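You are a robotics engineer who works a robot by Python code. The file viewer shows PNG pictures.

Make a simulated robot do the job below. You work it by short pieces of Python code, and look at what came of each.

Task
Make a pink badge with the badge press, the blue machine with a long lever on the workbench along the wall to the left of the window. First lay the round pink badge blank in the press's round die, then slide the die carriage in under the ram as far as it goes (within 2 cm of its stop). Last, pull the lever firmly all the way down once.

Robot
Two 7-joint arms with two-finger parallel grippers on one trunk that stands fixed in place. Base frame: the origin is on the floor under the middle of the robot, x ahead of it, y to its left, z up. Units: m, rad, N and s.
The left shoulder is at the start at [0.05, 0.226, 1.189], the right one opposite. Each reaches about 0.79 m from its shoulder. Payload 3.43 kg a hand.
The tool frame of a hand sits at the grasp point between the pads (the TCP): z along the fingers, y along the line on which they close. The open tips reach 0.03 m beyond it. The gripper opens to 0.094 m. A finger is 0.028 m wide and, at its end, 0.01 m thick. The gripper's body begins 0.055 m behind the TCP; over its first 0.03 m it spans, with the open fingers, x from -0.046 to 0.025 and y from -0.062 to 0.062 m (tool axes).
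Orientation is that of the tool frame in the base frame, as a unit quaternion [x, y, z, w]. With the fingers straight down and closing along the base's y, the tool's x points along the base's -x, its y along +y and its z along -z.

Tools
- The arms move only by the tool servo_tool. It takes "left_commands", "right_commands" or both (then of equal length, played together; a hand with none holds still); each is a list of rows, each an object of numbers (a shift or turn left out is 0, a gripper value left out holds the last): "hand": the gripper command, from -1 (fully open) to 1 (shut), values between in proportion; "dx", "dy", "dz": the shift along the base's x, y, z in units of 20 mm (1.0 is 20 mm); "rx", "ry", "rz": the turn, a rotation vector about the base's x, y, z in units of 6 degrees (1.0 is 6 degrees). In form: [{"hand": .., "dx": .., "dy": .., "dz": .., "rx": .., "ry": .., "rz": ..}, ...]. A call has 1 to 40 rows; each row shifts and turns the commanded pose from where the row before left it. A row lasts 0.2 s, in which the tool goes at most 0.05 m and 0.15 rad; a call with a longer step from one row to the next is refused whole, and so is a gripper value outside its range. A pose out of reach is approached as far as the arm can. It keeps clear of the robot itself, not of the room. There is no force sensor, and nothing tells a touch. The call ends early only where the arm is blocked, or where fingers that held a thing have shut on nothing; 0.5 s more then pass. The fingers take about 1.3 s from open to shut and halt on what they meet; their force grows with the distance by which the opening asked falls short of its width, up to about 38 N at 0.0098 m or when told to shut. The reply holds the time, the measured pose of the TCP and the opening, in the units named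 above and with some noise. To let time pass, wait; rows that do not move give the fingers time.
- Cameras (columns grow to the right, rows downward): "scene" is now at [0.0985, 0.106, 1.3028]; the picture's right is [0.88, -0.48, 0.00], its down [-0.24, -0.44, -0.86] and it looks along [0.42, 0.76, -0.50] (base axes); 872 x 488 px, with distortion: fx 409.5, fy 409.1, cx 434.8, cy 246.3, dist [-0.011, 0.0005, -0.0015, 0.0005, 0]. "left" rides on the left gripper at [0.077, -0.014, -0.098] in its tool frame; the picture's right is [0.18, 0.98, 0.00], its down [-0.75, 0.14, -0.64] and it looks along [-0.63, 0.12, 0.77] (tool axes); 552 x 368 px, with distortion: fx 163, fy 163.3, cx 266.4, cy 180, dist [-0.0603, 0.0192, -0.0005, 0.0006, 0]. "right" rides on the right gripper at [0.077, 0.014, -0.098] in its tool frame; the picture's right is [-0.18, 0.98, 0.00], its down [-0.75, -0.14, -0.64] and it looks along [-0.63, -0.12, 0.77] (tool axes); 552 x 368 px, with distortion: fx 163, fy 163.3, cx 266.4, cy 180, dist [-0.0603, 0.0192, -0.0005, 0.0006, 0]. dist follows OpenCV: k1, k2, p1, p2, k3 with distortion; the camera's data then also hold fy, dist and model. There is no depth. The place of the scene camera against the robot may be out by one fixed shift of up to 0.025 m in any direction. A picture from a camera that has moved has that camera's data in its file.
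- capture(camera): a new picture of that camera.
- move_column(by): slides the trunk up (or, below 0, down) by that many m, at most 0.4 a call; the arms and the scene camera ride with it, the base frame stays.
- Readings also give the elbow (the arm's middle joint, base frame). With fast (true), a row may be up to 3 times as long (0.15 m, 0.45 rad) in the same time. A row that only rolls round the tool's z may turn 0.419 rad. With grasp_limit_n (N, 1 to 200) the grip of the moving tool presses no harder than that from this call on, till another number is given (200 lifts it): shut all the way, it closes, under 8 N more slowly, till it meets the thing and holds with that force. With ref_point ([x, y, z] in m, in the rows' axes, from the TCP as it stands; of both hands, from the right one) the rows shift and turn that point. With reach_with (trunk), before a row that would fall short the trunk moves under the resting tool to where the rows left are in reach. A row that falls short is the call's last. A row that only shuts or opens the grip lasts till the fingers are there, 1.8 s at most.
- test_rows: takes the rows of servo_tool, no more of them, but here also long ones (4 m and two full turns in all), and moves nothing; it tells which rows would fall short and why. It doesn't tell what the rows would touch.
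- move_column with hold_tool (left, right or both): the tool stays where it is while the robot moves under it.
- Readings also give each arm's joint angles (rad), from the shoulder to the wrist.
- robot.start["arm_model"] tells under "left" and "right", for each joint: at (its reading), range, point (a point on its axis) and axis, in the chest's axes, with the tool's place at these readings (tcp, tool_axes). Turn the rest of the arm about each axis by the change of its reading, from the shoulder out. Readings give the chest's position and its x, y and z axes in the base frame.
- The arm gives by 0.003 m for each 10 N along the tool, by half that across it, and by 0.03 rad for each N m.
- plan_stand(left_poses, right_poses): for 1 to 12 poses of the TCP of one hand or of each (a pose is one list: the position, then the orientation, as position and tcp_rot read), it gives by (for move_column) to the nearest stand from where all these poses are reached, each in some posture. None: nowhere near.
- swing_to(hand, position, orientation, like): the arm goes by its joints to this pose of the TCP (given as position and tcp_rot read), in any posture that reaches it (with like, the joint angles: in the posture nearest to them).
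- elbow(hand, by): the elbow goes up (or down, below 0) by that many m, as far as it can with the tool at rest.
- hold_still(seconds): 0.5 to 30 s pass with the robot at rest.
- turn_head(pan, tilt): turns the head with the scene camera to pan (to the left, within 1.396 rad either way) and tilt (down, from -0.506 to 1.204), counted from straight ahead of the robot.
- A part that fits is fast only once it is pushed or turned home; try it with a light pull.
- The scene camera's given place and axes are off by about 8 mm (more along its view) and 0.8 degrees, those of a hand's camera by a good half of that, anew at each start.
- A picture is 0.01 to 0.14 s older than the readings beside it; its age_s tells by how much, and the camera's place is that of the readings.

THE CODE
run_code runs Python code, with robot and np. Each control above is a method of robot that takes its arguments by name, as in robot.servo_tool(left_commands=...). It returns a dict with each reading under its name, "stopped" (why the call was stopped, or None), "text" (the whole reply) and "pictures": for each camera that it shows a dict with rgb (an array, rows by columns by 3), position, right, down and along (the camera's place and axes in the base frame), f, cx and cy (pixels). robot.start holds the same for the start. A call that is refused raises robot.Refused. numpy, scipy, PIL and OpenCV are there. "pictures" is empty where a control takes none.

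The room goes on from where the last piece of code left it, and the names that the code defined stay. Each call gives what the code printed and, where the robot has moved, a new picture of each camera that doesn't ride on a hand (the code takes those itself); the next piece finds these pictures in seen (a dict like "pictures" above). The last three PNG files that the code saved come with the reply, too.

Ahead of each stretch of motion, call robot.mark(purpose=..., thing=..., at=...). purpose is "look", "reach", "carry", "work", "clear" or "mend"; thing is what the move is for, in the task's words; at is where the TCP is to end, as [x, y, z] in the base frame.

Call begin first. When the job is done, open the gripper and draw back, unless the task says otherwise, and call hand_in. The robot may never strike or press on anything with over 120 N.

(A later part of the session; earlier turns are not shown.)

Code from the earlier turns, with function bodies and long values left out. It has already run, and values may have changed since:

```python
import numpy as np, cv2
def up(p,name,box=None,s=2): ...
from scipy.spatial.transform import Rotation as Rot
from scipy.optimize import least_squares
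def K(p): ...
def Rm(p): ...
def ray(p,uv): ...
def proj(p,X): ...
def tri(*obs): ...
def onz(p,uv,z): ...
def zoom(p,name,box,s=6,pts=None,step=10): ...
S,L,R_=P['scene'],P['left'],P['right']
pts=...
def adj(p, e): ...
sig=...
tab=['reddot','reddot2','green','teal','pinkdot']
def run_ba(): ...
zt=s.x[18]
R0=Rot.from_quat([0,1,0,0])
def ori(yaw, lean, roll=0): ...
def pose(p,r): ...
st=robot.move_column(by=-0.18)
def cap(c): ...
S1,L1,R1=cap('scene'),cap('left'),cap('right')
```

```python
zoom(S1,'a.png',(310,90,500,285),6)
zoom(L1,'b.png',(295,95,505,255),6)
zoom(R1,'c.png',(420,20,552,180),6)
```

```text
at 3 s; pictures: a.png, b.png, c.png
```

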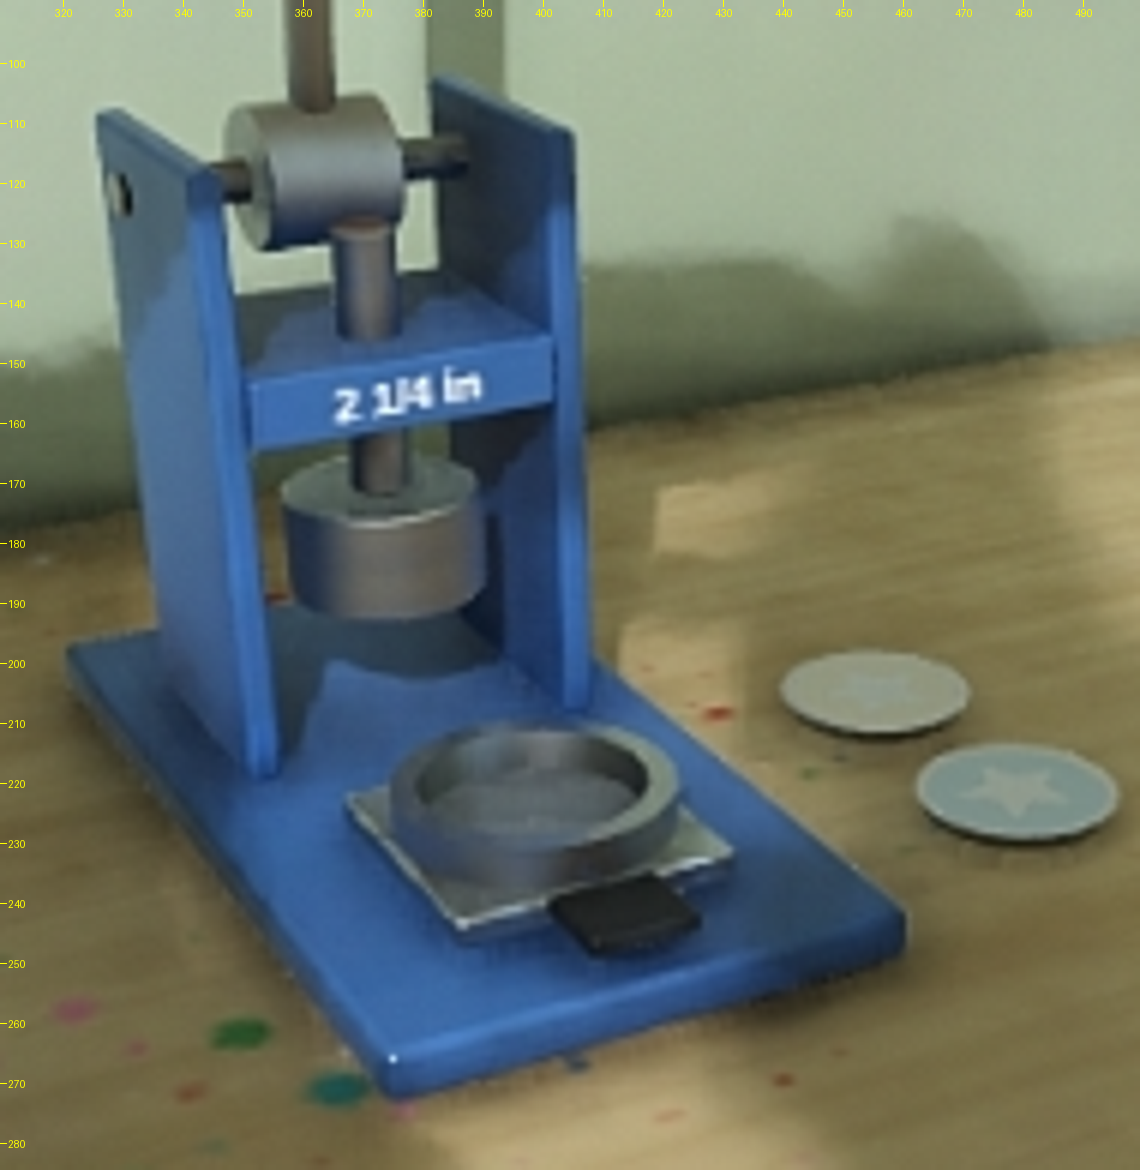

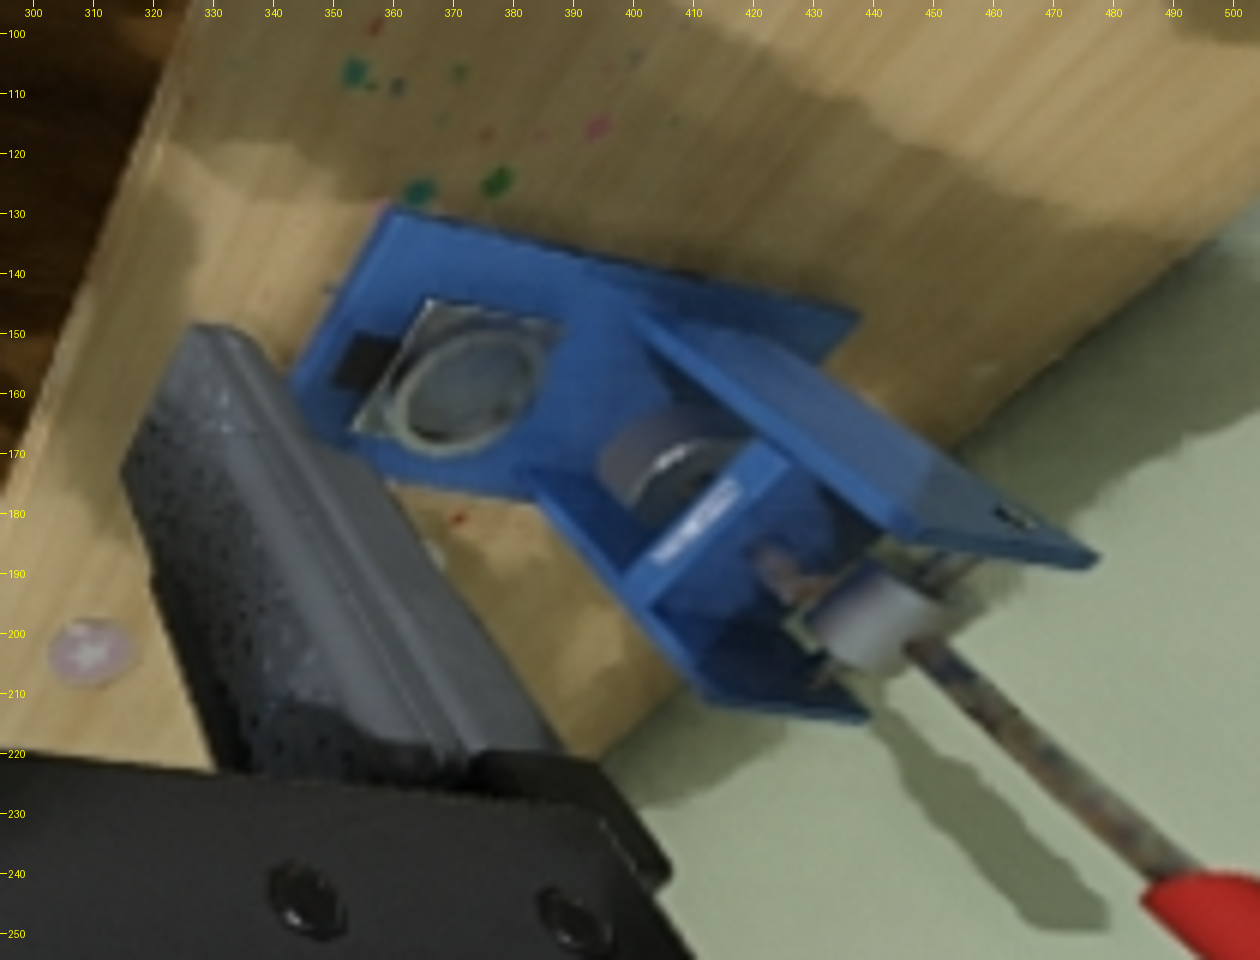

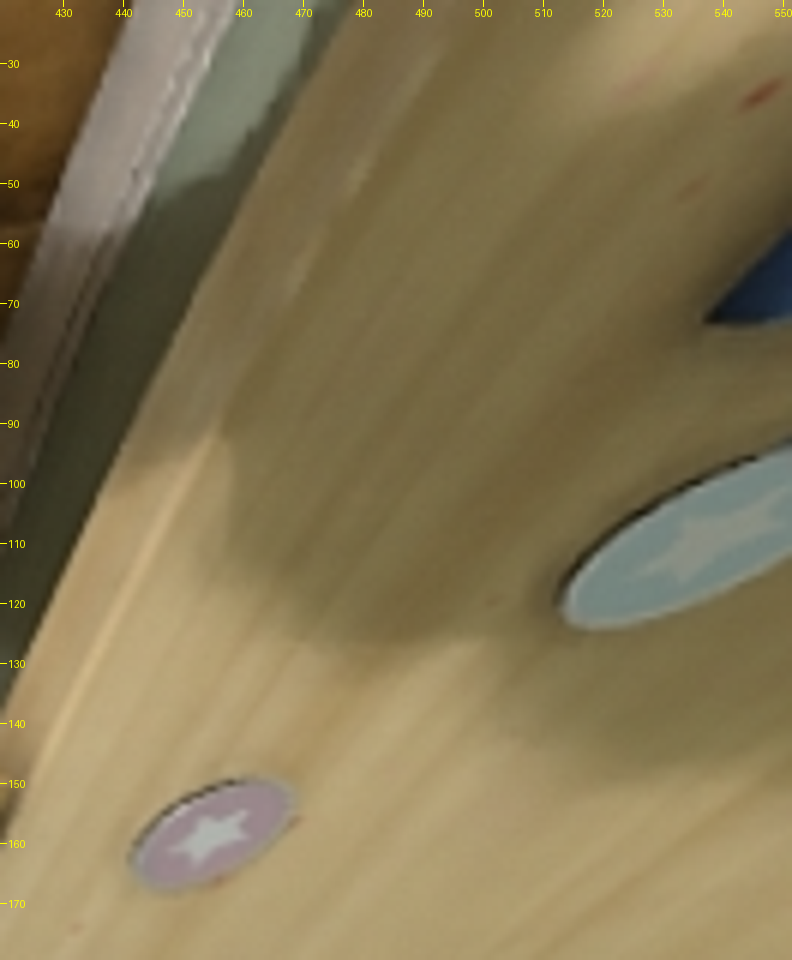

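```python
zoom(S1,'a.png',(530,210,590,250),16,step=5)
zoom(S1,'b.png',(320,0,420,200),6)
zoom(S1,'c.png',(355,195,445,260),12,step=5)
```

```text
at 3 s; pictures: a.png, b.png, c.png
```

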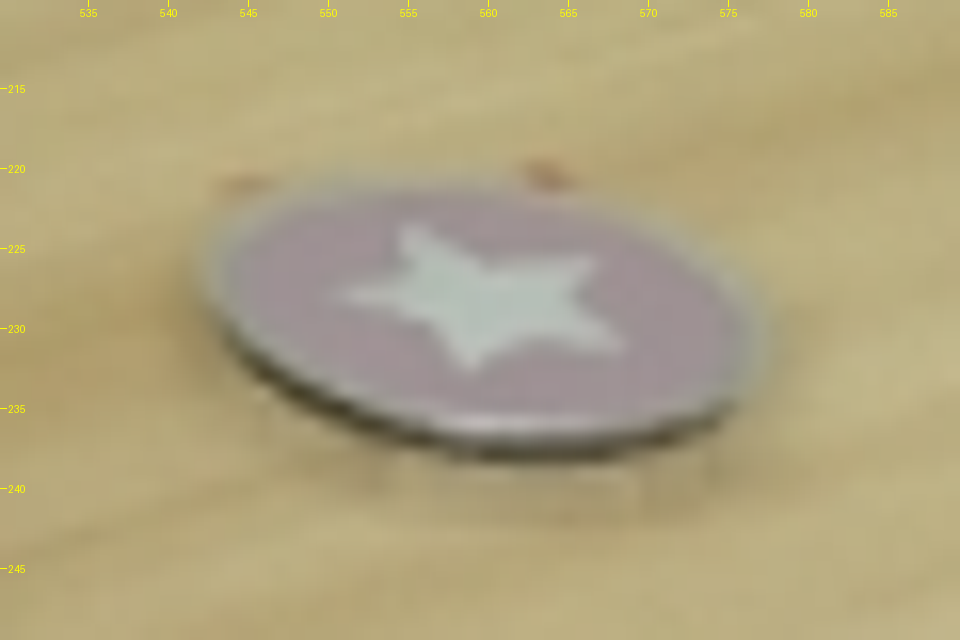

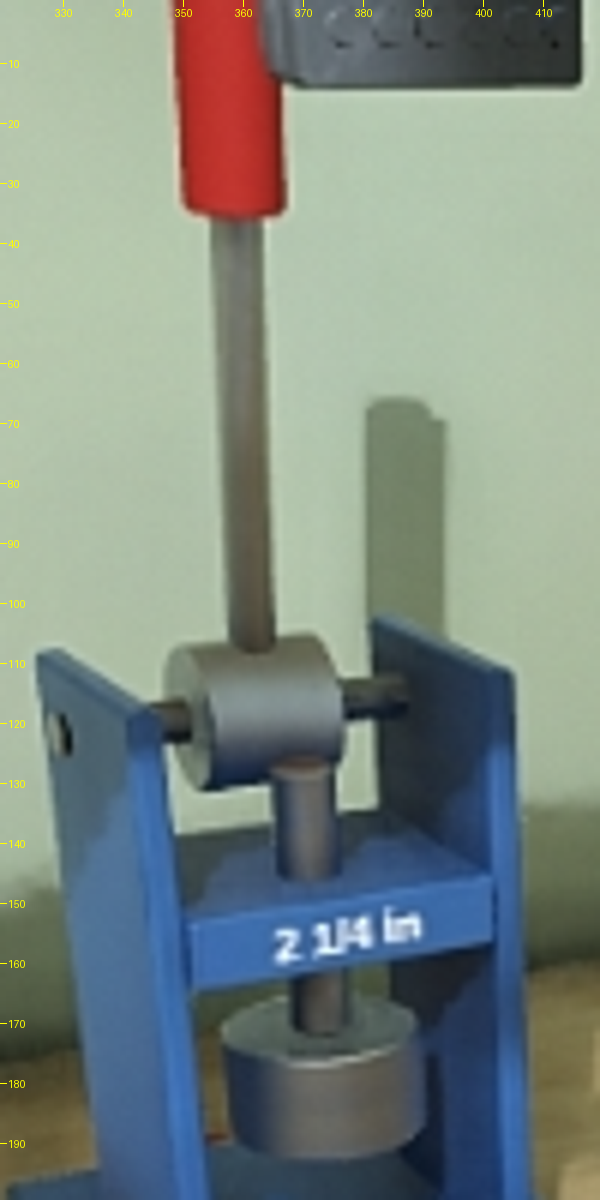

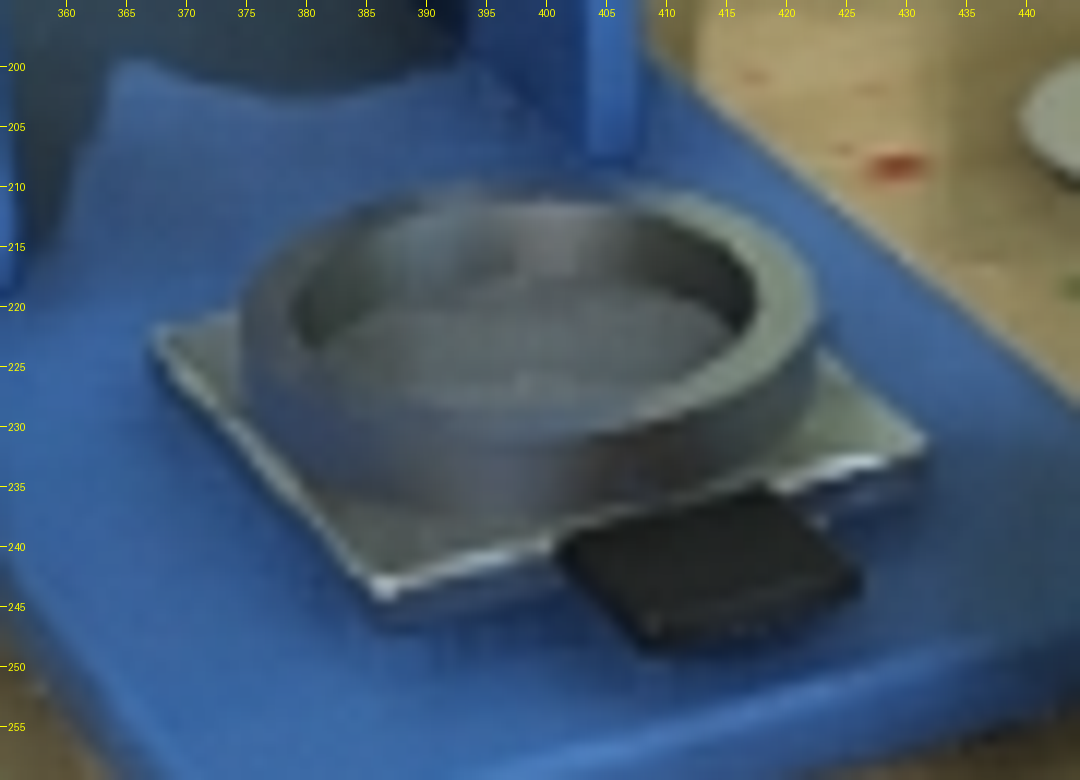

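```python
def add(p,**kw):
    for k,v in kw.items():
        pts.setdefault(k,[]); pts[k]=[o for o in pts[k] if o[0] is not p]+[(p,v)]
add(S,pink=(544.8,308.9),axL=(340.6,219),axR=(391.5,208.3),tabFL=(409.5,335.5),tabFR=(426.3,329.5))
add(S1,pink=(559.8,228.2),blue=(478.8,220.8),white=(455.3,204.3),reddot=(429.1,208.3),reddot2=(440,269.4),green=(349.8,261.7),teal=(365.6,271),pinkdot=(322,258),
 baseFR=(460.5,241),baseFL=(374.5,266.3),baseBL=(320.3,197.5),carFR=(432,231.2),carFL=(386.2,244),carBL=(366.8,222.2),die=(398.3,219.3),leverred0=(358.4,34.3),hub=(362.5,117.8),
 sideLtopF=(343.3,118.8),sideLtopB=(327.5,108),sideRtopF=(403,111.8),sideRtopB=(383,102.3),axL=(328.7,121.7),axR=(387,115.3),tabFL=(408,247),tabFR=(426.3,242))
add(L1,pink=(309.4,203.2),reddot=(371,180.8),green=(377.2,124.8),teal=(364.4,126.4),pinkdot=(394,115.7),baseFL=(359.8,129.3),baseBL=(438,146.8),carFR=(353,166),carFL=(366,144.2),carBL=(388,148.5),die=(372.3,160.3),
 leverred0=(492,243.5),hub=(440.5,197),sideLtopF=(445.5,184),sideLtopB=(476.5,188.3),sideRtopF=(413,211.2),sideRtopB=(439.5,214.3),axL=(464.5,180))
add(R1,pink=(454.5,158.7),blue=(537.5,109),reddot2=(546,35.2))
pts['die']=[(S,(402.2,306.0))]+pts['die'][1:]
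groups=[['baseFR','baseFL','baseBL'],['carFR','carFL','carBL'],['sideLtopF','sideLtopB','sideRtopF','sideRtopB'],['axL','axR'],['pink','blue','white']]
fine=set(tab+['pink','blue','white'])
def run_ba(show=True):
    global E,X,zt,D
    names=[k for k in pts if len(pts[k])>=2]
    pics=list({id(p):p for k in names for p,_ in pts[k]}.values())
    X0=np.array([tri(*pts[k])[0] for k in names]); n=len(pics)
    ob={id(p):[(i,uv,0.35 if k in fine else 0.9) for i,k in enumerate(names) for q,uv in pts[k] if q is p] for p in pics}
    ob={a:(np.array([o[0] for o in v]),np.array([o[1] for o in v]),np.array([o[2] for o in v])) for a,v in ob.items()}
    ps=np.array([.0005]*3+[.001]*3)
    def f(x):
        E={m:x[6*i:6*i+6] for i,m in enumerate(sig)}; zt=x[18]; d=x[19:19+6*n].reshape(n,6); XX=x[19+6*n:].reshape(-1,3); X=dict(zip(names,XX))
        r=[E[m]/sig[m] for m in sig]+[(d/ps).ravel()]
        for j,p in enumerate(pics):
            i,uv,w=ob[id(p)]
            r.append(((proj(adj(p,E[p['n']]+d[j]),XX[i])-uv)/w[:,None]).ravel())
        r.append([(X[k][2]-zt)/.0002 for k in tab if k in X]); r.append([(X['pink'][2]-zt-.003)/.001])
        for g in groups: r.append([(X[k][2]-X[g[0]][2])/.0005 for k in g[1:] if k in X])
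        return np.concatenate(r)
    s=least_squares(f,np.r_[np.zeros(18),.8,np.zeros(6*n),X0.ravel()],x_scale=.01)
    sd=np.sqrt(np.diag(np.linalg.inv(s.jac.T@s.jac)))
    E={m:s.x[6*i:6*i+6] for i,m in enumerate(sig)}; zt=s.x[18]; X=dict(zip(names,s.x[19+6*n:].reshape(-1,3)))
    D={id(p):s.x[19+6*j:25+6*j] for j,p in enumerate(pics)}
    print('cost',s.cost,'n',len(s.fun),'zt',zt,sd[18]); print(s.x[:18].reshape(3,6).round(4)); print(sd[:18].reshape(3,6).round(4))
    if show:
        for i,k in enumerate(names): print(k,X[k].round(4),sd[19+6*n+3*i:22+6*n+3*i].round(4),max(np.linalg.norm(proj(cal(p),X[k])[0]-uv) for p,uv in pts[k]).round(1))
def cal(p): return adj(p,E[p['n']]+D.get(id(p),0))
run_ba()
```

```text
cost 16.99260226271141 n 268 zt 0.783458134195664 0.003875611039115032
[[ 0.0002  0.0055 -0.0078  0.0091 -0.0046  0.0002]
 [ 0.0008 -0.0008  0.0039  0.0018 -0.0039  0.0019]
 [-0.0001  0.0015 -0.0038 -0.0027 -0.0011 -0.0048]]
[[0.0034 0.0034 0.0032 0.0036 0.0046 0.0033]
 [0.0025 0.0025 0.0036 0.0034 0.0042 0.0043]
 [0.0025 0.0026 0.0037 0.0036 0.004  0.0042]]
pink [0.5886 0.5391 0.7878] [0.0043 0.004  0.0039] 0.3
blue [0.4805 0.6292 0.788 ] [0.004  0.0044 0.004 ] 0.3
white [0.4809 0.7102 0.7879] [0.0042 0.0048 0.004 ] 0.3
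reddot [0.4333 0.7277 0.7834] [0.0041 0.0048 0.0039] 0.3
reddot2 [0.3466 0.5343 0.7834] [0.0035 0.0036 0.0039] 0.2
green [0.2364 0.619  0.7835] [0.0035 0.0039 0.0039] 0.2
teal [0.2485 0.5838 0.7835] [0.0034 0.0038 0.0039] 0.2
pinkdot [0.2024 0.6504 0.7834] [0.0035 0.0041 0.0039] 0.3
baseFR [0.4036 0.5687 0.7991] [0.004  0.0046 0.0044] 0.5
baseFL [0.2571 0.5669 0.7991] [0.0036 0.0044 0.0044] 0.8
baseBL [0.2558 0.8425 0.7991] [0.0043 0.0065 0.0044] 0.3
carFR [0.3709 0.6035 0.8086] [0.0039 0.0046 0.0043] 0.4
carFL [0.2909 0.6023 0.8086] [0.0037 0.0045 0.0043] 0.5
carBL [0.2904 0.6814 0.8086] [0.0039 0.0051 0.0043] 0.8
die [0.3313 0.6443 0.8215] [0.0043 0.0061 0.0053] 0.2
levertop [0.3343 0.7612 1.1597] [0.0051 0.0089 0.0046] 0.8
leverred0 [0.3321 0.7637 1.0824] [0.0042 0.0058 0.0038] 0.8
hub [0.3337 0.7776 0.9548] [0.0044 0.0067 0.0044] 0.9
sideLtopF [0.2812 0.7197 0.9714] [0.0038 0.0047 0.0038] 0.8
sideLtopB [0.2809 0.8035 0.9714] [0.004  0.0054 0.0038] 0.4
sideRtopF [0.3811 0.7195 0.9714] [0.0041 0.0049 0.0038] 0.5
sideRtopB [0.3811 0.8039 0.9714] [0.0044 0.0056 0.0038] 0.7
axL [0.2742 0.7819 0.9544] [0.0042 0.007  0.0043] 0.4
axR [0.3771 0.7782 0.9544] [0.0049 0.0079 0.0043] 0.2
tabFL [0.3174 0.5832 0.805 ] [0.0049 0.0081 0.0069] 0.7
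tabFR [0.3494 0.583  0.8049] [0.0053 0.0082 0.007 ] 0.2
at 3 s; pictures: none, as the robot has not moved
```

```python
from scipy.spatial.transform import Slerp
from scipy.interpolate import PchipInterpolator
cur=[np.array(st['left_position']),Rot.from_quat(st['left_tcp_rot'])]
def path(wps,n=None,start=None,v=.035,w=.11,ease=True):
    start=start or cur
    Pp=np.array([start[0]]+[np.array(a[0],float) for a in wps]); Rr=Rot.concatenate([start[1]]+[a[1] for a in wps])
    seg=[max(np.linalg.norm(Pp[i+1]-Pp[i])/v,(Rr[i+1]*Rr[i].inv()).magnitude()/w,1e-3) for i in range(len(wps))]
    t=np.r_[0,np.cumsum(seg)]
    n=n or int(np.ceil(t[-1]))+2
    sp=np.minimum(1,np.minimum(np.arange(1,n+1),np.arange(n,0,-1))/3.) if ease else np.ones(n)
    u=np.clip(np.r_[0,np.cumsum(sp)]/sp.sum()*t[-1],0,t[-1])
    pp=PchipInterpolator(t,Pp)(u); rr=Slerp(t,Rr)(u)
    return [(pp[i],rr[i]) for i in range(n+1)]
def rows(ps,hand=None):
    out=[]
    for i in range(len(ps)-1):
        d=(ps[i+1][0]-ps[i][0])/.02; r=np.degrees((ps[i+1][1]*ps[i][1].inv()).as_rotvec())/6
        row=dict(zip(['dx','dy','dz','rx','ry','rz'],[round(float(a),5) for a in np.r_[d,r]]))
        if hand is not None:
            h=hand[i] if hasattr(hand,'__len__') else hand
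            if h is not None: row['hand']=float(h)
        out.append(row)
    return out
def hv(gap): return float(np.clip(1-2*gap/.0944,-1,1))
def grasp_tcp(c,r,off): return np.array(c)-r.apply(off)
for lean in (6,8,10,12,14,16,18):
    r=ori(30,lean); g=grasp_tcp([.5886,.5391,.785],r,[.008,0,.03])
    ps=path([([.45,.44,.97],ori(24,lean+8)),(g+[-.01,-.006,.05],r),(g,r)])
    t=robot.test_rows(left_commands=rows(ps)); print(lean,len(ps)-1,g.round(3),t['text'])
```

```text
6 19 [0.593 0.542 0.816] left hand would fall short: row 17, 18 (row 17: joint 1, 7 at its end (1 is at the shoulder); short by 0.03 m and 0.017 rad; no clear posture reaches the last pose from here; it does with the tool turned by [0.506, -0.14, 0.035] rad about the base axes; with reach_with the robot looks for a place from which the rows are in reach)
8 19 [0.592 0.541 0.816] left hand would fall short: row 17, 18, 19 (row 17: joint 1, 7 at its end (1 is at the shoulder); short by 0.019 m and 0.017 rad; no clear posture reaches the last pose from here; it does with the tool turned by [0.122, -0.227, 0.0] rad about the base axes; with reach_with the robot looks for a place from which the rows are in reach)
10 19 [0.591 0.54  0.816] left hand would fall short: row 17, 18, 19 (row 17: joint 1, 2, 7 at its end (1 is at the shoulder); short by 0.006 m and 0.0 rad; another posture of the arm reaches the last pose; with reach_with the robot looks for a place from which the rows are in reach)
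12 19 [0.59  0.54  0.816] left hand would fall short: row 18, 19 (row 18: joint 1, 2, 7 at its end (1 is at the shoulder); short by 0.013 m and 0.0 rad; another posture of the arm reaches the last pose; with reach_with the robot looks for a place from which the rows are in reach)
14 19 [0.589 0.539 0.816] left hand would fall short: row 19 (row 19: joint 1, 2, 7 at its end (1 is at the shoulder); short by 0.012 m and 0.0 rad; another posture of the arm reaches the last pose; with reach_with the robot looks for a place from which the rows are in reach)
16 19 [0.588 0.539 0.816] every row is in reach
18 19 [0.587 0.538 0.816] every row is in reach
at 3 s; pictures: scene
```

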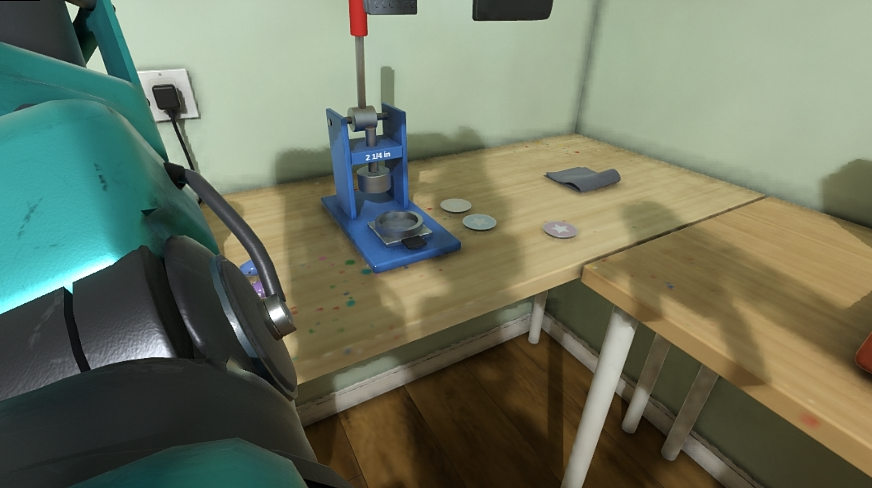

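```python
am=robot.start['arm_model']['left']
q0=np.array(am['at']);rng=np.array(am['range']);PT=np.array(am['point']);AX=np.array(am['axis']);AX/=np.linalg.norm(AX,axis=1)[:,None]
TA=np.array(am['tool_axes']).T
def fk(q,chest=np.array([0,0,1.0106]),full=False):
    Rr=np.eye(3);t=np.zeros(3);J=[];A=[]
    for i in range(7):
        J.append(Rr@PT[i]+t+chest);A.append(Rr@AX[i])
        Ri=cv2.Rodrigues(AX[i]*(q[i]-q0[i]))[0]
        t=Rr@(PT[i]-Ri@PT[i])+t;Rr=Rr@Ri
    p=Rr@np.array(am['tcp'])+t+chest
    return (p,Rr@TA,np.array(J),np.array(A)) if full else (p,Rr@TA)
def ik(p,r,qs,w=1e-3,chest=np.array([0,0,1.0106])):
    Rt=r.as_matrix()
    def f(q):
        a,b=fk(q,chest); return np.r_[a-p,.2*cv2.Rodrigues(b@Rt.T)[0].ravel(),w*(q-qs)]
    s=least_squares(f,np.clip(qs,rng[:,0]+.021,rng[:,1]-.021),bounds=(rng[:,0]+.02,rng[:,1]-.02),max_nfev=60)
    return s.x,np.linalg.norm(s.fun[:6])
rs=np.random.RandomState(0)
for lean in (6,10,14):
    r=ori(30,lean); g=grasp_tcp([.5886,.5391,.785],r,[.008,0,.03]); print('lean',lean)
    for k in range(14):
        q,e=ik(g,r,rs.uniform(rng[:,0],rng[:,1]))
        if e<.002: print(q.round(2),round(e,4),fk(q,full=True)[2][3].round(2))
```

```text
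lean 6
lean 10
[1.41 0.37 0.89 0.42 2.35 1.53 2.98] 0.0 [0.33 0.35 0.98]
[1.53 0.32 1.46 0.42 1.74 1.42 2.92] 0.0 [0.33 0.34 1.  ]
[ 1.35  0.65 -0.58  0.42  0.69 -1.55  0.13] 0.0001 [0.3  0.4  0.97]
[ 1.33  0.48  0.3   0.42 -0.17 -1.6  -0.04] 0.0 [0.31 0.37 0.96]
[ 1.32  0.58 -0.2   0.42  0.33 -1.59  0.07] 0.0 [0.3  0.39 0.97]
[ 1.73  0.68 -2.4   0.42 -0.88  1.24 -2.98] 0.0001 [0.29 0.41 1.04]
[ 1.31  0.55 -0.04  0.42  0.17 -1.6   0.03] 0.0001 [0.31 0.38 0.96]
[ 1.4   0.38  0.86  0.42 -0.76 -1.54 -0.15] 0.0 [0.33 0.35 0.98]
[1.72 0.38 2.33 0.42 0.79 1.23 2.98] 0.0001 [0.33 0.35 1.04]
[ 1.67  0.71 -2.08  0.42  1.97 -1.3   0.2 ] 0.0 [0.29 0.41 1.03]
lean 14
[ 1.67  0.84 -1.91  0.67 -1.41  1.24 -2.8 ] 0.0 [0.27 0.44 1.03]
[ 1.18  0.66 -0.29  0.67 -2.65  1.61 -2.98] 0.0 [0.28 0.41 0.94]
[ 1.19  0.68 -0.37  0.67  0.56 -1.6   0.18] 0.0 [0.28 0.41 0.94]
[ 1.21  0.41  0.45  0.67 -0.28 -1.64 -0.1 ] 0.0 [0.31 0.35 0.93]
[ 1.36  0.82 -1.03  0.67  1.1  -1.46  0.31] 0.0 [0.27 0.44 0.97]
[1.86 0.36 2.55 0.67 0.54 1.01 2.96] 0.0 [0.32 0.34 1.08]
[ 1.86  0.74 -2.55  0.67  2.27 -1.08  0.26] 0.0 [0.28 0.42 1.06]
[1.73 0.24 2.08 0.67 1.11 1.14 2.82] 0.0 [0.34 0.32 1.05]
[1.6  0.2  1.71 0.67 1.52 1.28 2.79] 0.0 [0.34 0.31 1.02]
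[ 1.18  0.66 -0.29  0.67 -2.65  1.61 -2.98] 0.0 [0.28 0.41 0.94]
at 3 s; pictures: none, as the robot has not moved
```

```python
print('green thing',tri((cal(L),(384,37)),(cal(L1),(435,33))), onz(cal(L1),(520,51),.79),onz(cal(L1),(382,67),.79),onz(cal(L1),(427,79),.79))
qc=np.array(st['left_joint angles'])
for yaw in (30,45,55):
  r=ori(yaw,15); g=np.array([.565,.52,.92])
  for like in ([1.67,.84,-1.91,.67,-1.41,1.24,-2.5],[1.4,.85,-1.1,.67,-2.0,1.4,-2.5],[1.9,.8,-2.5,.67,-.8,1.1,-2.5],[1.36,.82,-1.03,.67,1.1,-1.46,.31]):
    q,e=ik(g,r,np.array(like))
    tr=np.array([fk(qc+(q-qc)*u)[0] for u in np.linspace(0,1,9)])
    tz=np.array([np.degrees(np.arccos(-fk(qc+(q-qc)*u)[1][2,2].clip(-1,1))) for u in np.linspace(0,1,9)])
    d=(g-tr[0])/np.linalg.norm(g-tr[0]); dev=np.linalg.norm(np.cross(tr-tr[0],d),axis=1).max()
    print(yaw,q.round(2),round(e,4),'dev',dev.round(3),'len',np.linalg.norm(np.diff(tr,axis=0),axis=1).sum().round(3),'tilt',tz.round(0))
    if yaw==45: print(tr.round(2).tolist())
```

```text
green thing (array([0.0368, 0.6024, 0.8035]), [[-0.2, 0.7], [0.6, -1.1]]) [0.0361 0.8128 0.79  ] [0.1082 0.5416 0.79  ] [0.1078 0.6659 0.79  ]
30 [ 1.93  0.95 -1.91  0.93 -1.5   1.43 -2.66] 0.0 dev 0.083 len 0.571 tilt [ 0. 16. 29. 37. 39. 36. 28. 16. 15.]
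30 [ 1.54  0.94 -1.11  0.93 -1.97  1.67 -2.7 ] 0.0 dev 0.113 len 0.57 tilt [ 0. 14. 25. 31. 32. 30. 24. 16. 15.]
30 [ 2.2   0.82 -2.55  0.93 -1.06  1.22 -2.73] 0.0 dev 0.116 len 0.634 tilt [ 0. 20. 36. 46. 50. 46. 34. 18. 15.]
30 [ 1.49  0.92 -1.    0.93  1.1  -1.7   0.43] 0.0 dev 0.358 len 1.093 tilt [  0.  45.  87. 123. 134. 112.  79.  46.  15.]
45 [ 1.94  0.92 -1.94  0.92 -1.53  1.46 -2.39] 0.0 dev 0.082 len 0.58 tilt [ 0. 16. 29. 36. 38. 35. 26. 13. 15.]
[[0.2, 0.28, 1.15], [0.24, 0.35, 1.14], [0.28, 0.41, 1.12], [0.33, 0.46, 1.06], [0.39, 0.48, 1.0], [0.44, 0.48, 0.94], [0.49, 0.47, 0.9], [0.53, 0.48, 0.89], [0.57, 0.52, 0.92]]
45 [ 1.55  0.91 -1.12  0.92 -2.03  1.7  -2.44] 0.0 dev 0.114 len 0.575 tilt [ 0. 14. 24. 30. 31. 28. 21. 13. 15.]
[[0.2, 0.28, 1.15], [0.24, 0.35, 1.15], [0.28, 0.42, 1.14], [0.32, 0.48, 1.09], [0.37, 0.52, 1.04], [0.42, 0.54, 0.98], [0.47, 0.53, 0.94], [0.52, 0.53, 0.91], [0.57, 0.52, 0.92]]
45 [ 2.18  0.79 -2.55  0.92 -1.1   1.26 -2.44] 0.0 dev 0.123 len 0.644 tilt [ 0. 20. 36. 46. 49. 44. 32. 15. 15.]
[[0.2, 0.28, 1.15], [0.24, 0.35, 1.14], [0.29, 0.4, 1.1], [0.34, 0.43, 1.04], [0.41, 0.43, 0.97], [0.46, 0.41, 0.9], [0.51, 0.4, 0.86], [0.54, 0.44, 0.86], [0.57, 0.52, 0.92]]
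45 [ 1.5   0.89 -1.01  0.92  1.04 -1.73  0.69] 0.0 dev 0.358 len 1.092 tilt [  0.  45.  88. 123. 133. 111.  78.  45.  15.]
[[0.2, 0.28, 1.15], [0.25, 0.26, 1.2], [0.3, 0.3, 1.3], [0.36, 0.43, 1.37], [0.43, 0.58, 1.34], [0.51, 0.68, 1.22], [0.57, 0.68, 1.08], [0.59, 0.61, 0.97], [0.57, 0.52, 0.92]]
55 [ 1.94  0.89 -1.96  0.89 -1.54  1.48 -2.22] 0.0 dev 0.082 len 0.588 tilt [ 0. 16. 29. 36. 38. 34. 24. 11. 15.]
55 [ 1.56  0.88 -1.13  0.89 -2.07  1.73 -2.27] 0.0 dev 0.116 len 0.58 tilt [ 0. 14. 24. 30. 30. 27. 20. 11. 15.]
55 [ 2.16  0.77 -2.55  0.89 -1.11  1.29 -2.27] 0.0 dev 0.129 len 0.653 tilt [ 0. 20. 36. 46. 48. 44. 31. 13. 15.]
55 [ 1.51  0.87 -1.02  0.89  1.   -1.76  0.85] 0.0 dev 0.359 len 1.097 tilt [  0.  45.  89. 124. 133. 110.  77.  44.  15.]
at 3 s; pictures: none, as the robot has not moved
```

```python
r=ori(38,14); g=np.array([.572,.526,.90])
q,e=ik(g,r,np.array([1.7,.93,-1.45,.9,-1.85,1.6,-2.5])); print(q.round(2),e)
print(np.array([fk(qc+(q-qc)*u)[0] for u in np.linspace(0,1,9)]).round(3))
robot.mark(purpose='reach',thing='pink badge blank',at=[0.59,0.54,0.816])
st=robot.swing_to(hand='left',position=g.tolist(),orientation=r.as_quat().tolist(),like=q.tolist())
print(st['text'])
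cur=[g,r]
S2,L2=cap('scene'),cap('left')
up(L2,'b.png')
```

```text
[ 1.67  0.92 -1.46  0.84 -1.79  1.55 -2.57] 1.086486542232357e-06
[[0.201 0.282 1.147]
 [0.241 0.349 1.15 ]
 [0.282 0.42  1.129]
 [0.329 0.477 1.082]
 [0.381 0.511 1.021]
 [0.436 0.521 0.96 ]
 [0.488 0.518 0.911]
 [0.533 0.516 0.887]
 [0.572 0.526 0.9  ]]
time_s: 6.8
left_position: [0.5725, 0.5251, 0.8996]
left_tcp_rot: [-0.322, 0.939, 0.039, 0.115]
left_finger_gap: 0.0944
left_joint angles: [1.658, 0.92, -1.429, 0.845, -1.803, 1.557, -2.573]
left_elbow: [0.2484, 0.4563, 1.0273]
right_position: [0.3418, 0.0529, 1.0508]
right_tcp_rot: [0.001, 1.0, 0.0, 0.0]
right_finger_gap: 0.0939
right_joint angles: [2.054, 0.072, -1.349, 1.497, -1.091, 1.833, -1.595]
right_elbow: [0.3183, -0.228, 1.1569]
trunk travel left (down, up): [-0.037, 0.23]
chest position: [0.0006, 0.0007, 1.0105]
chest axes: [[1.0, 0.0, -0.0001], [0.0, 1.0, 0.0], [0.0001, 0.0, 1.0]]
head pan, tilt: [1.066, 0.527]
at 7 s; pictures: scene, b.png
```

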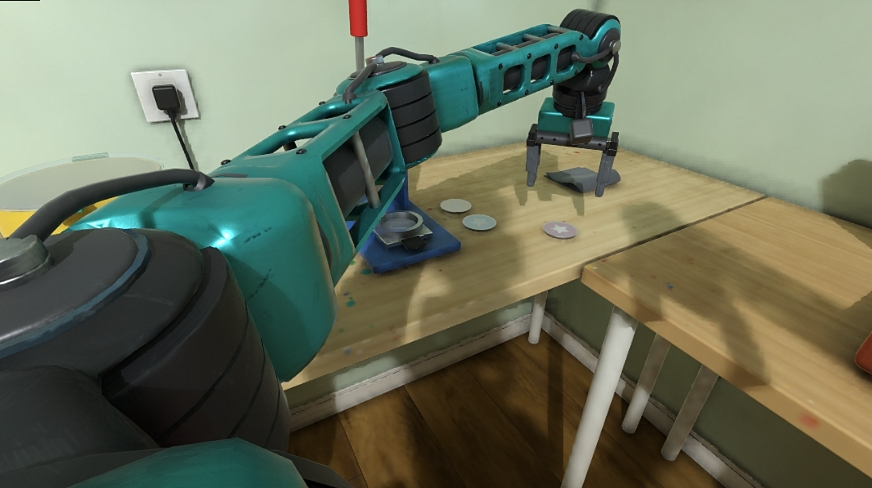

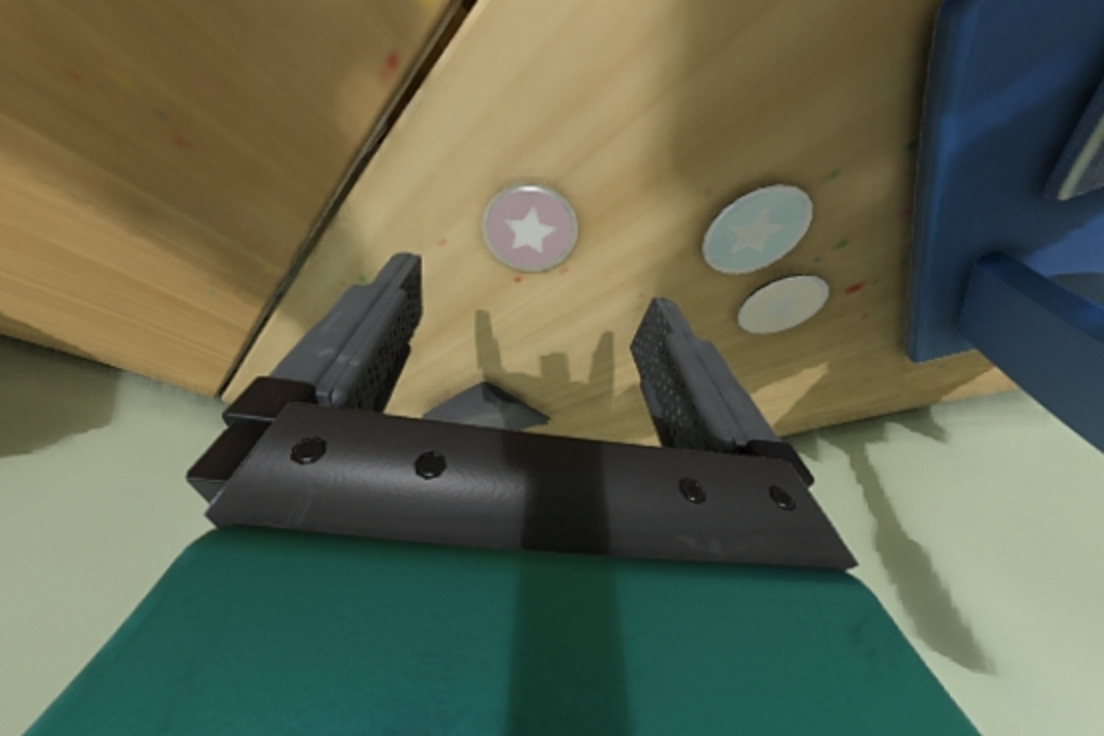

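```python
L2['st']=st; S2['st']=st
c=cal(L2)
for k in ['pink','blue','white','reddot']: print(k,proj(c,X[k]))
zoom(L2,'a.png',(210,80,310,155),12,pts=proj(c,X['pink']),step=5)
zoom(L2,'b.png',(340,70,470,190),8,pts=proj(c,[X[k] for k in ['blue','white','reddot']]))
zoom(S2,'c.png',(510,120,630,250),8)
```

```text
pink [[265.29473524 117.03590887]]
blue [[377.22952602 118.30570975]]
white [[389.96224753 154.60522791]]
reddot [[427.27789692 144.83957564]]
at 7 s; pictures: a.png, b.png, c.png
```

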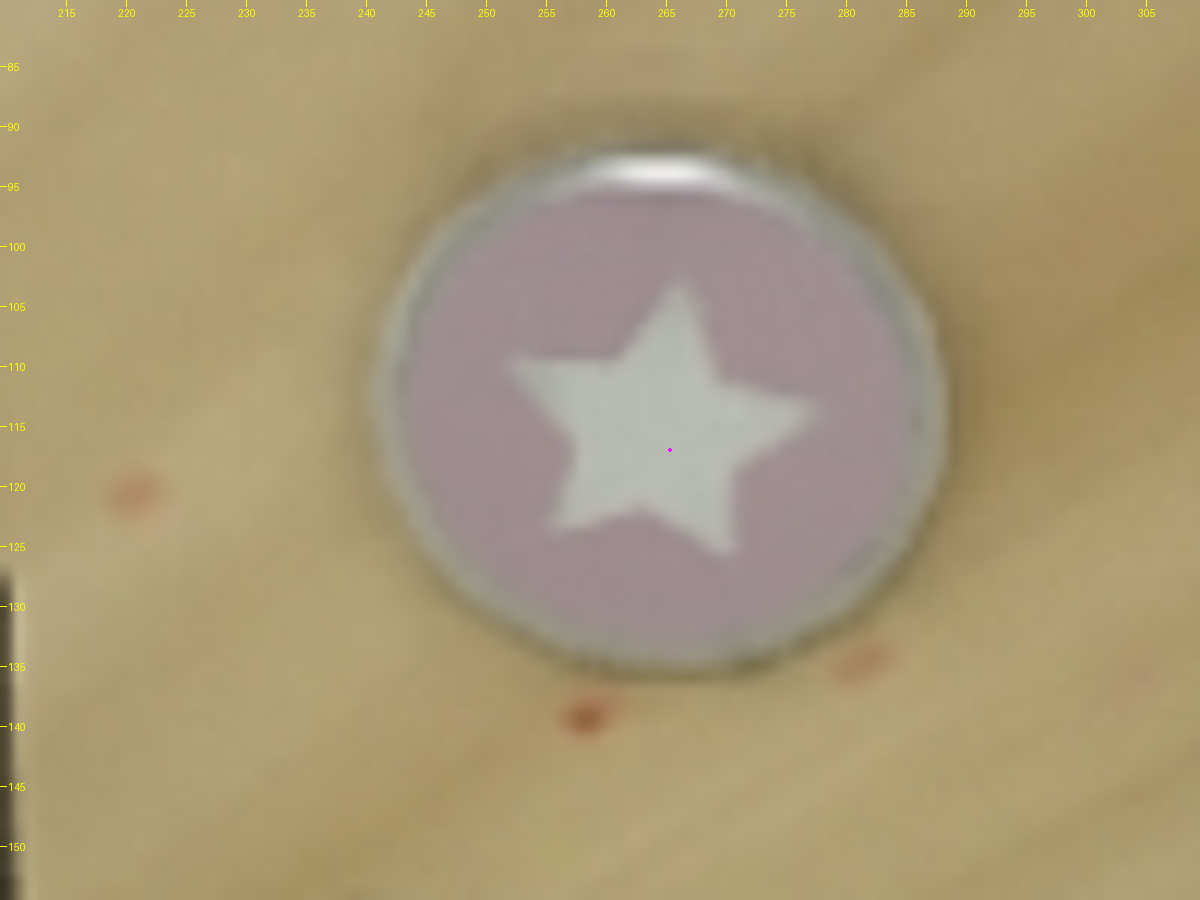

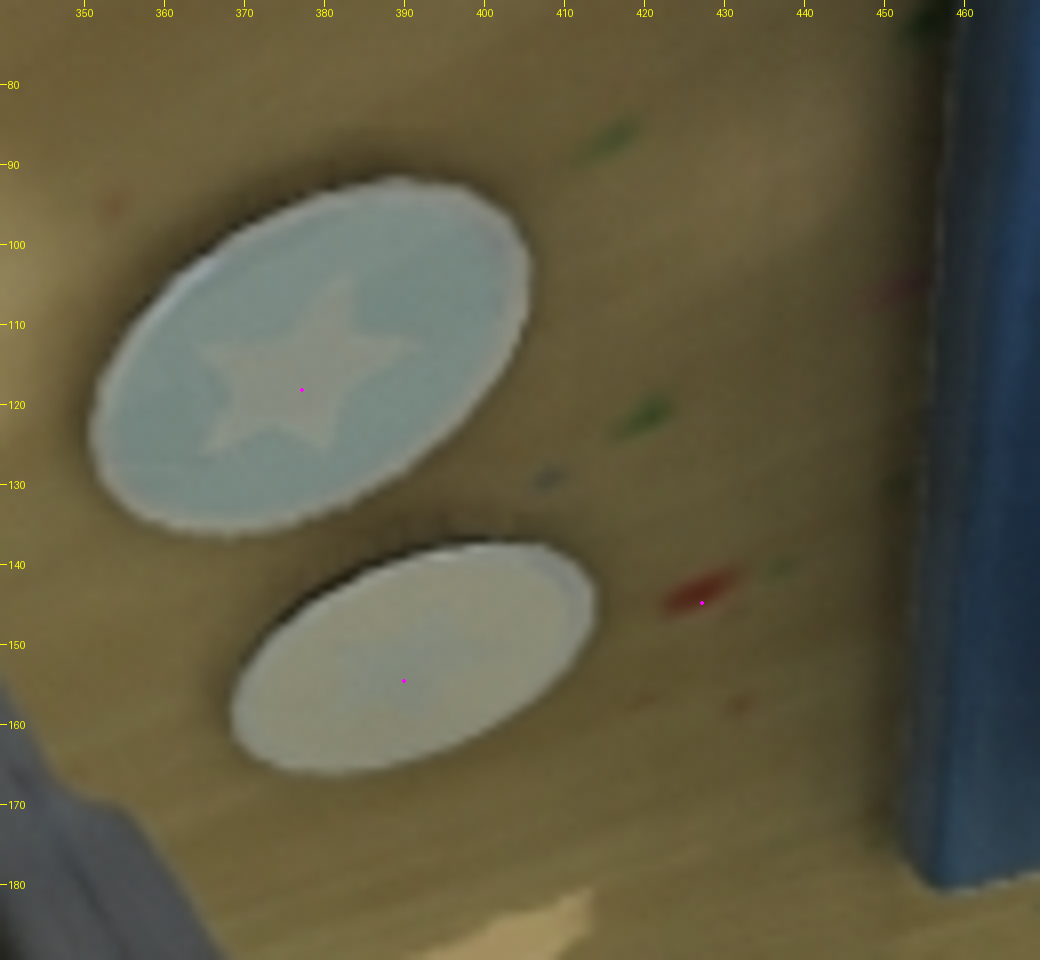

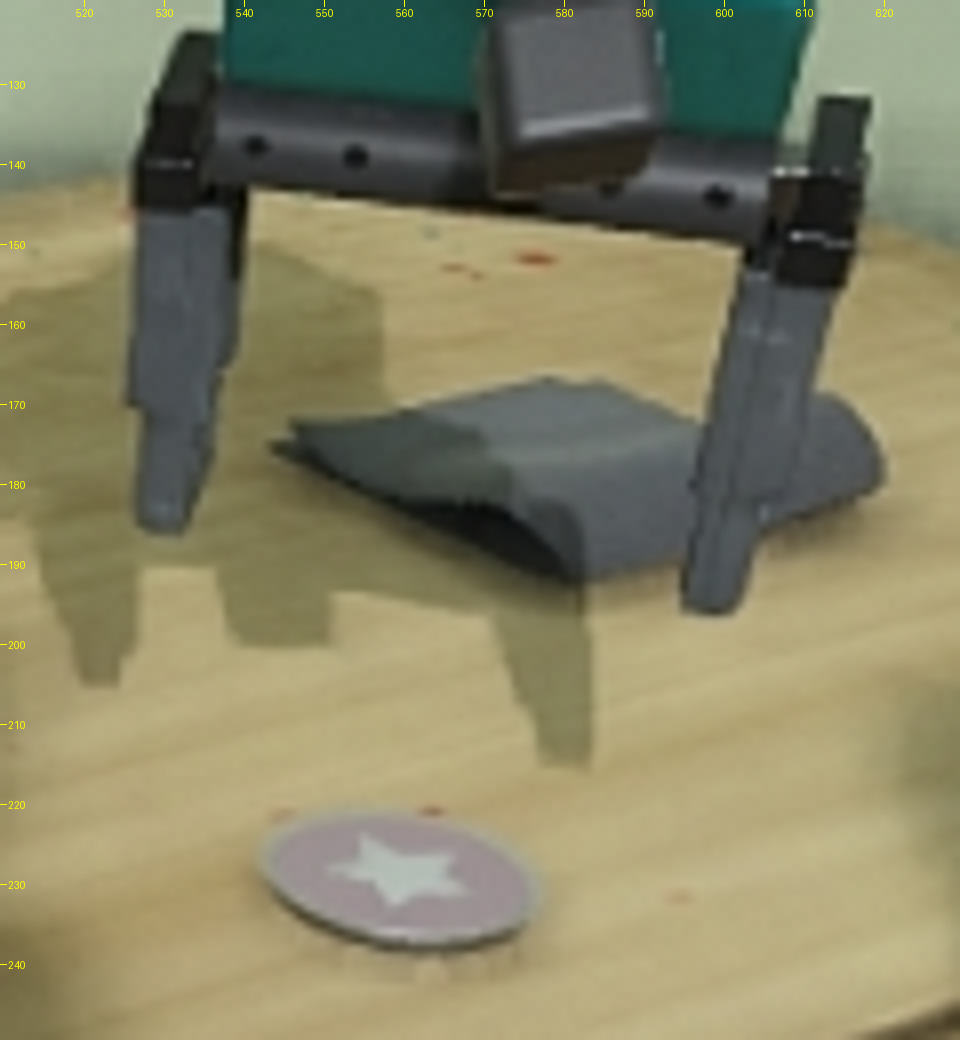

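```python
add(L2,pink=(264.3,115.3),blue=(376.7,116.4),white=(390.2,152.9),reddot=(427.2,143.3),d3=(258.4,139.4),d4=(281.5,134.8),d5=(220.7,120.6),d6=(420.2,121.4))
add(S2,pink=(559.2,228.4),d3=(563.4,220.7),d4=(544.4,221.3),d5=(594.3,231.5))
add(S1,d3=(563.7,220.4),d6=(444.4,218.2))
add(S,d3=(548.8,298.6),d5=(575.6,311.3),d6=(442.8,296))
tab+=['d3','d4','d5','d6']; fine|={'d3','d4','d5','d6'}
def tool(st): return np.array(st['left_position']),Rot.from_quat(st['left_tcp_rot'])
tp,tr=tool(st)
print('cam in tool',tr.inv().apply(L2['position']-tp),tr.inv().apply(Rm(L2)))
for sx,sy,uv in[(1,1,(326.3,148.3)),(-1,1,(314.5,173)),(1,-1,(210.3,127.3)),(-1,-1,(210.7,157))]:
    w=tp+tr.apply([sx*.014,sy*.0472,.03]); print(uv,proj(L2,w),proj(cal(L2),w),proj(cal(S2),w))
run_ba()
for sx,sy,uv in[(1,1,(326.3,148.3)),(-1,1,(314.5,173)),(1,-1,(210.3,127.3)),(-1,-1,(210.7,157))]:
    w=tp+tr.apply([sx*.014,sy*.0472,.03]); print(uv,proj(cal(L2),w),proj(cal(S2),w))
```

```text
cam in tool [ 0.0778116  -0.01252595 -0.09886139] [[ 1.85938204e-01  9.82489913e-01 -9.51956155e-04]
 [-7.53736116e-01  1.42117750e-01 -6.41546064e-01]
 [-6.30191385e-01  1.20000662e-01  7.67026981e-01]]
(326.3, 148.3) [[318.09078943 151.06558514]] [[317.93746853 151.03817916]] [[535.85458975 187.50074841]]
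(314.5, 173) [[307.52859935 175.04862065]] [[307.02635458 175.54762982]] [[539.57285848 177.92203565]]
(210.3, 127.3) [[211.41062853 132.71506717]] [[208.17270361 131.86996943]] [[597.13128004 196.83018496]]
(210.7, 157) [[212.05532374 160.44589248]] [[209.09515018 160.40720896]] [[599.31896128 186.53246488]]
cost 19.163467495327875 n 318 zt 0.781941802903739 0.003001008283729134
[[ 0.0011  0.0062 -0.0078  0.0102 -0.0064  0.0006]
 [ 0.0006 -0.0003  0.0048  0.001  -0.001   0.002 ]
 [-0.0004  0.0017 -0.0021 -0.0022 -0.     -0.0042]]
[[0.0031 0.003  0.0029 0.003  0.0036 0.0027]
 [0.0021 0.0022 0.0029 0.0024 0.0029 0.0035]
 [0.0024 0.0024 0.0032 0.0034 0.0033 0.0034]]
pink [0.5895 0.537  0.7869] [0.0022 0.0022 0.003 ] 0.3
blue [0.4816 0.6269 0.7871] [0.002  0.0021 0.003 ] 0.3
white [0.4816 0.7072 0.7871] [0.002  0.0022 0.003 ] 0.3
reddot [0.4346 0.7258 0.7819] [0.0019 0.0021 0.003 ] 0.2
reddot2 [0.3481 0.5329 0.7819] [0.0019 0.0019 0.003 ] 0.2
green [0.2378 0.6176 0.7819] [0.0019 0.002  0.003 ] 0.2
teal [0.2499 0.5824 0.7819] [0.0019 0.002  0.003 ] 0.2
pinkdot [0.2038 0.649  0.7819] [0.0019 0.0021 0.003 ] 0.3
baseFR [0.4049 0.5672 0.7977] [0.0026 0.0033 0.0037] 0.5
baseFL [0.2584 0.5655 0.7977] [0.0022 0.0032 0.0037] 0.8
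baseBL [0.2574 0.8404 0.7977] [0.0023 0.0045 0.0037] 0.4
carFR [0.3723 0.6019 0.8072] [0.0023 0.0032 0.0036] 0.4
carFL [0.2923 0.6009 0.8072] [0.0022 0.0032 0.0036] 0.5
carBL [0.2918 0.6798 0.8072] [0.0023 0.0036 0.0036] 0.7
die [0.3327 0.6428 0.8201] [0.0029 0.0051 0.0048] 0.2
levertop [0.3359 0.7602 1.1582] [0.0039 0.0081 0.0039] 0.7
leverred0 [0.3336 0.7626 1.0808] [0.0026 0.0047 0.0031] 0.9
hub [0.3352 0.7763 0.9532] [0.0028 0.0056 0.0038] 1.0
sideLtopF [0.2827 0.7187 0.9698] [0.0022 0.0035 0.0031] 0.9
sideLtopB [0.2824 0.8021 0.9698] [0.0023 0.0039 0.0031] 0.4
sideRtopF [0.3826 0.7183 0.9698] [0.0025 0.0037 0.0031] 0.4
sideRtopB [0.3826 0.8023 0.9698] [0.0026 0.004  0.0031] 0.7
axL [0.2758 0.7806 0.9527] [0.0026 0.0059 0.0037] 0.4
axR [0.3787 0.7769 0.9527] [0.0035 0.0069 0.0037] 0.2
tabFL [0.3186 0.5814 0.8038] [0.0039 0.0074 0.0065] 0.7
tabFR [0.3507 0.5812 0.8038] [0.0044 0.0075 0.0066] 0.2
d3 [0.6251 0.5628 0.7819] [0.0023 0.0023 0.003 ] 0.2
d4 [0.5935 0.5781 0.7819] [0.0022 0.0023 0.003 ] 0.2
d5 [0.6425 0.5064 0.7819] [0.0024 0.0023 0.003 ] 0.1
d6 [0.439  0.675  0.7819] [0.0019 0.002  0.003 ] 0.1
(326.3, 148.3) [[318.96313241 150.3297728 ]] [[534.41503706 186.70597664]]
(314.5, 173) [[307.93536071 175.0773234 ]] [[538.15272685 177.14315356]]
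(210.3, 127.3) [[208.54464319 131.0599253 ]] [[595.58874361 196.05249642]]
(210.7, 157) [[209.48252851 159.84266739]] [[597.79927864 185.77410334]]
at 7 s; pictures: none, as the robot has not moved
```

```python
print(np.array([cap('left')['position'] for i in range(6)]))
for lean in (9,10,11,12,13):
    r=ori(35,lean); g=grasp_tcp([.5895,.537,.783],r,[.007,0,.03])
    ps=path([(g+[-.001,-.001,.012],r),(g,r),(g+[-.01,-.005,.04],r)])
    t=robot.test_rows(left_commands=rows(ps)); print(lean,len(ps)-1,g.round(3),t['text'],ik(g,r,np.array(st['left_joint angles']))[0].round(2))
c=cal(L2); print(np.linalg.norm(onz(c,(240.3,112),.785)-onz(c,(288.7,115),.785)))
```

```text
[[0.5017 0.4543 0.9768]
 [0.5017 0.4543 0.9768]
 [0.5017 0.4543 0.9768]
 [0.5017 0.4543 0.9768]
 [0.5017 0.4543 0.9768]
 [0.5017 0.4543 0.9768]]
9 6 [0.591 0.538 0.814] every row is in reach [ 1.52  0.69 -1.41  0.35 -1.75  1.43 -2.87]
10 6 [0.591 0.538 0.814] every row is in reach [ 1.51  0.74 -1.41  0.45 -1.75  1.42 -2.82]
11 6 [0.59  0.538 0.814] every row is in reach [ 1.51  0.77 -1.42  0.52 -1.76  1.4  -2.78]
12 6 [0.59  0.537 0.814] every row is in reach [ 1.5   0.8  -1.42  0.58 -1.76  1.39 -2.75]
13 6 [0.59  0.537 0.814] every row is in reach [ 1.5   0.83 -1.43  0.63 -1.77  1.38 -2.72]
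0.061526254558521655
at 7 s; pictures: scene
```

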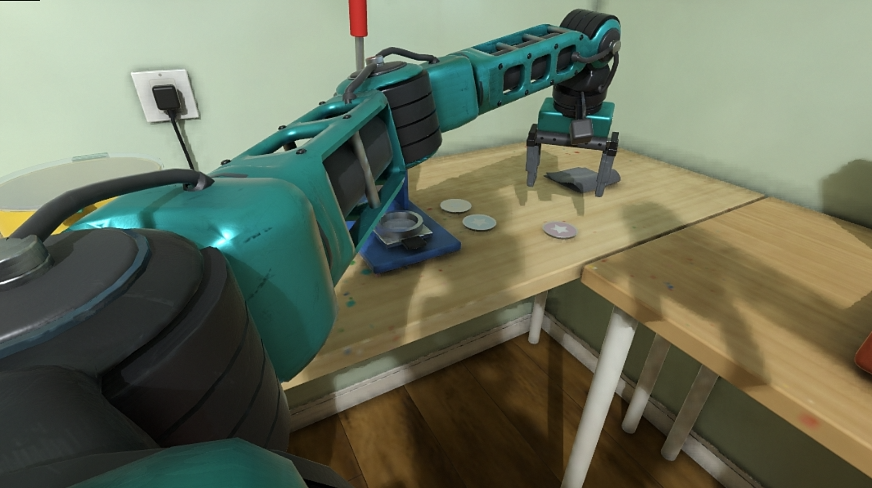

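```python
def go(ps,hand=None,**kw):
    global st,cur
    st=robot.servo_tool(left_commands=rows(ps,hand),**kw)
    cur=[ps[-1][0].copy(),ps[-1][1]]
    tp,tr=tool(st)
    print('stopped',st['stopped'],'t',st['time_s'],'pos',tp,'err',(tp-cur[0]).round(4),'roterr',np.degrees((tr*cur[1].inv()).as_rotvec()).round(2),'gap',st['left_finger_gap'])
    print('q',st['left_joint angles'],'elbow',st['left_elbow'],'chest',st['chest position'])
    return st
rg=ori(35,11); g=grasp_tcp([.5895,.537,.7913],rg,[.007,0,.03])
go(path([(g,rg)],n=6),hand=hv(.080))
S3,L3=cap('scene'),cap('left'); L3['st']=st
zoom(L3,'a.png',(180,90,360,220),6,pts=proj(cal(L3),[X[k] for k in ['pink','d3','d4']]))
zoom(S3,'c.png',(510,170,620,260),10)
```

```text
stopped None t 8.4 pos [0.5902 0.5391 0.8215] err [-0.0002  0.0014 -0.0006] roterr [-0.15 -0.24  0.06] gap 0.0799
q [1.524, 0.78, -1.422, 0.534, -1.752, 1.417, -2.775] elbow [0.2801, 0.4278, 1.0004] chest [0.0005, 0.0007, 1.0105]
at 8 s; pictures: scene, a.png, c.png
```

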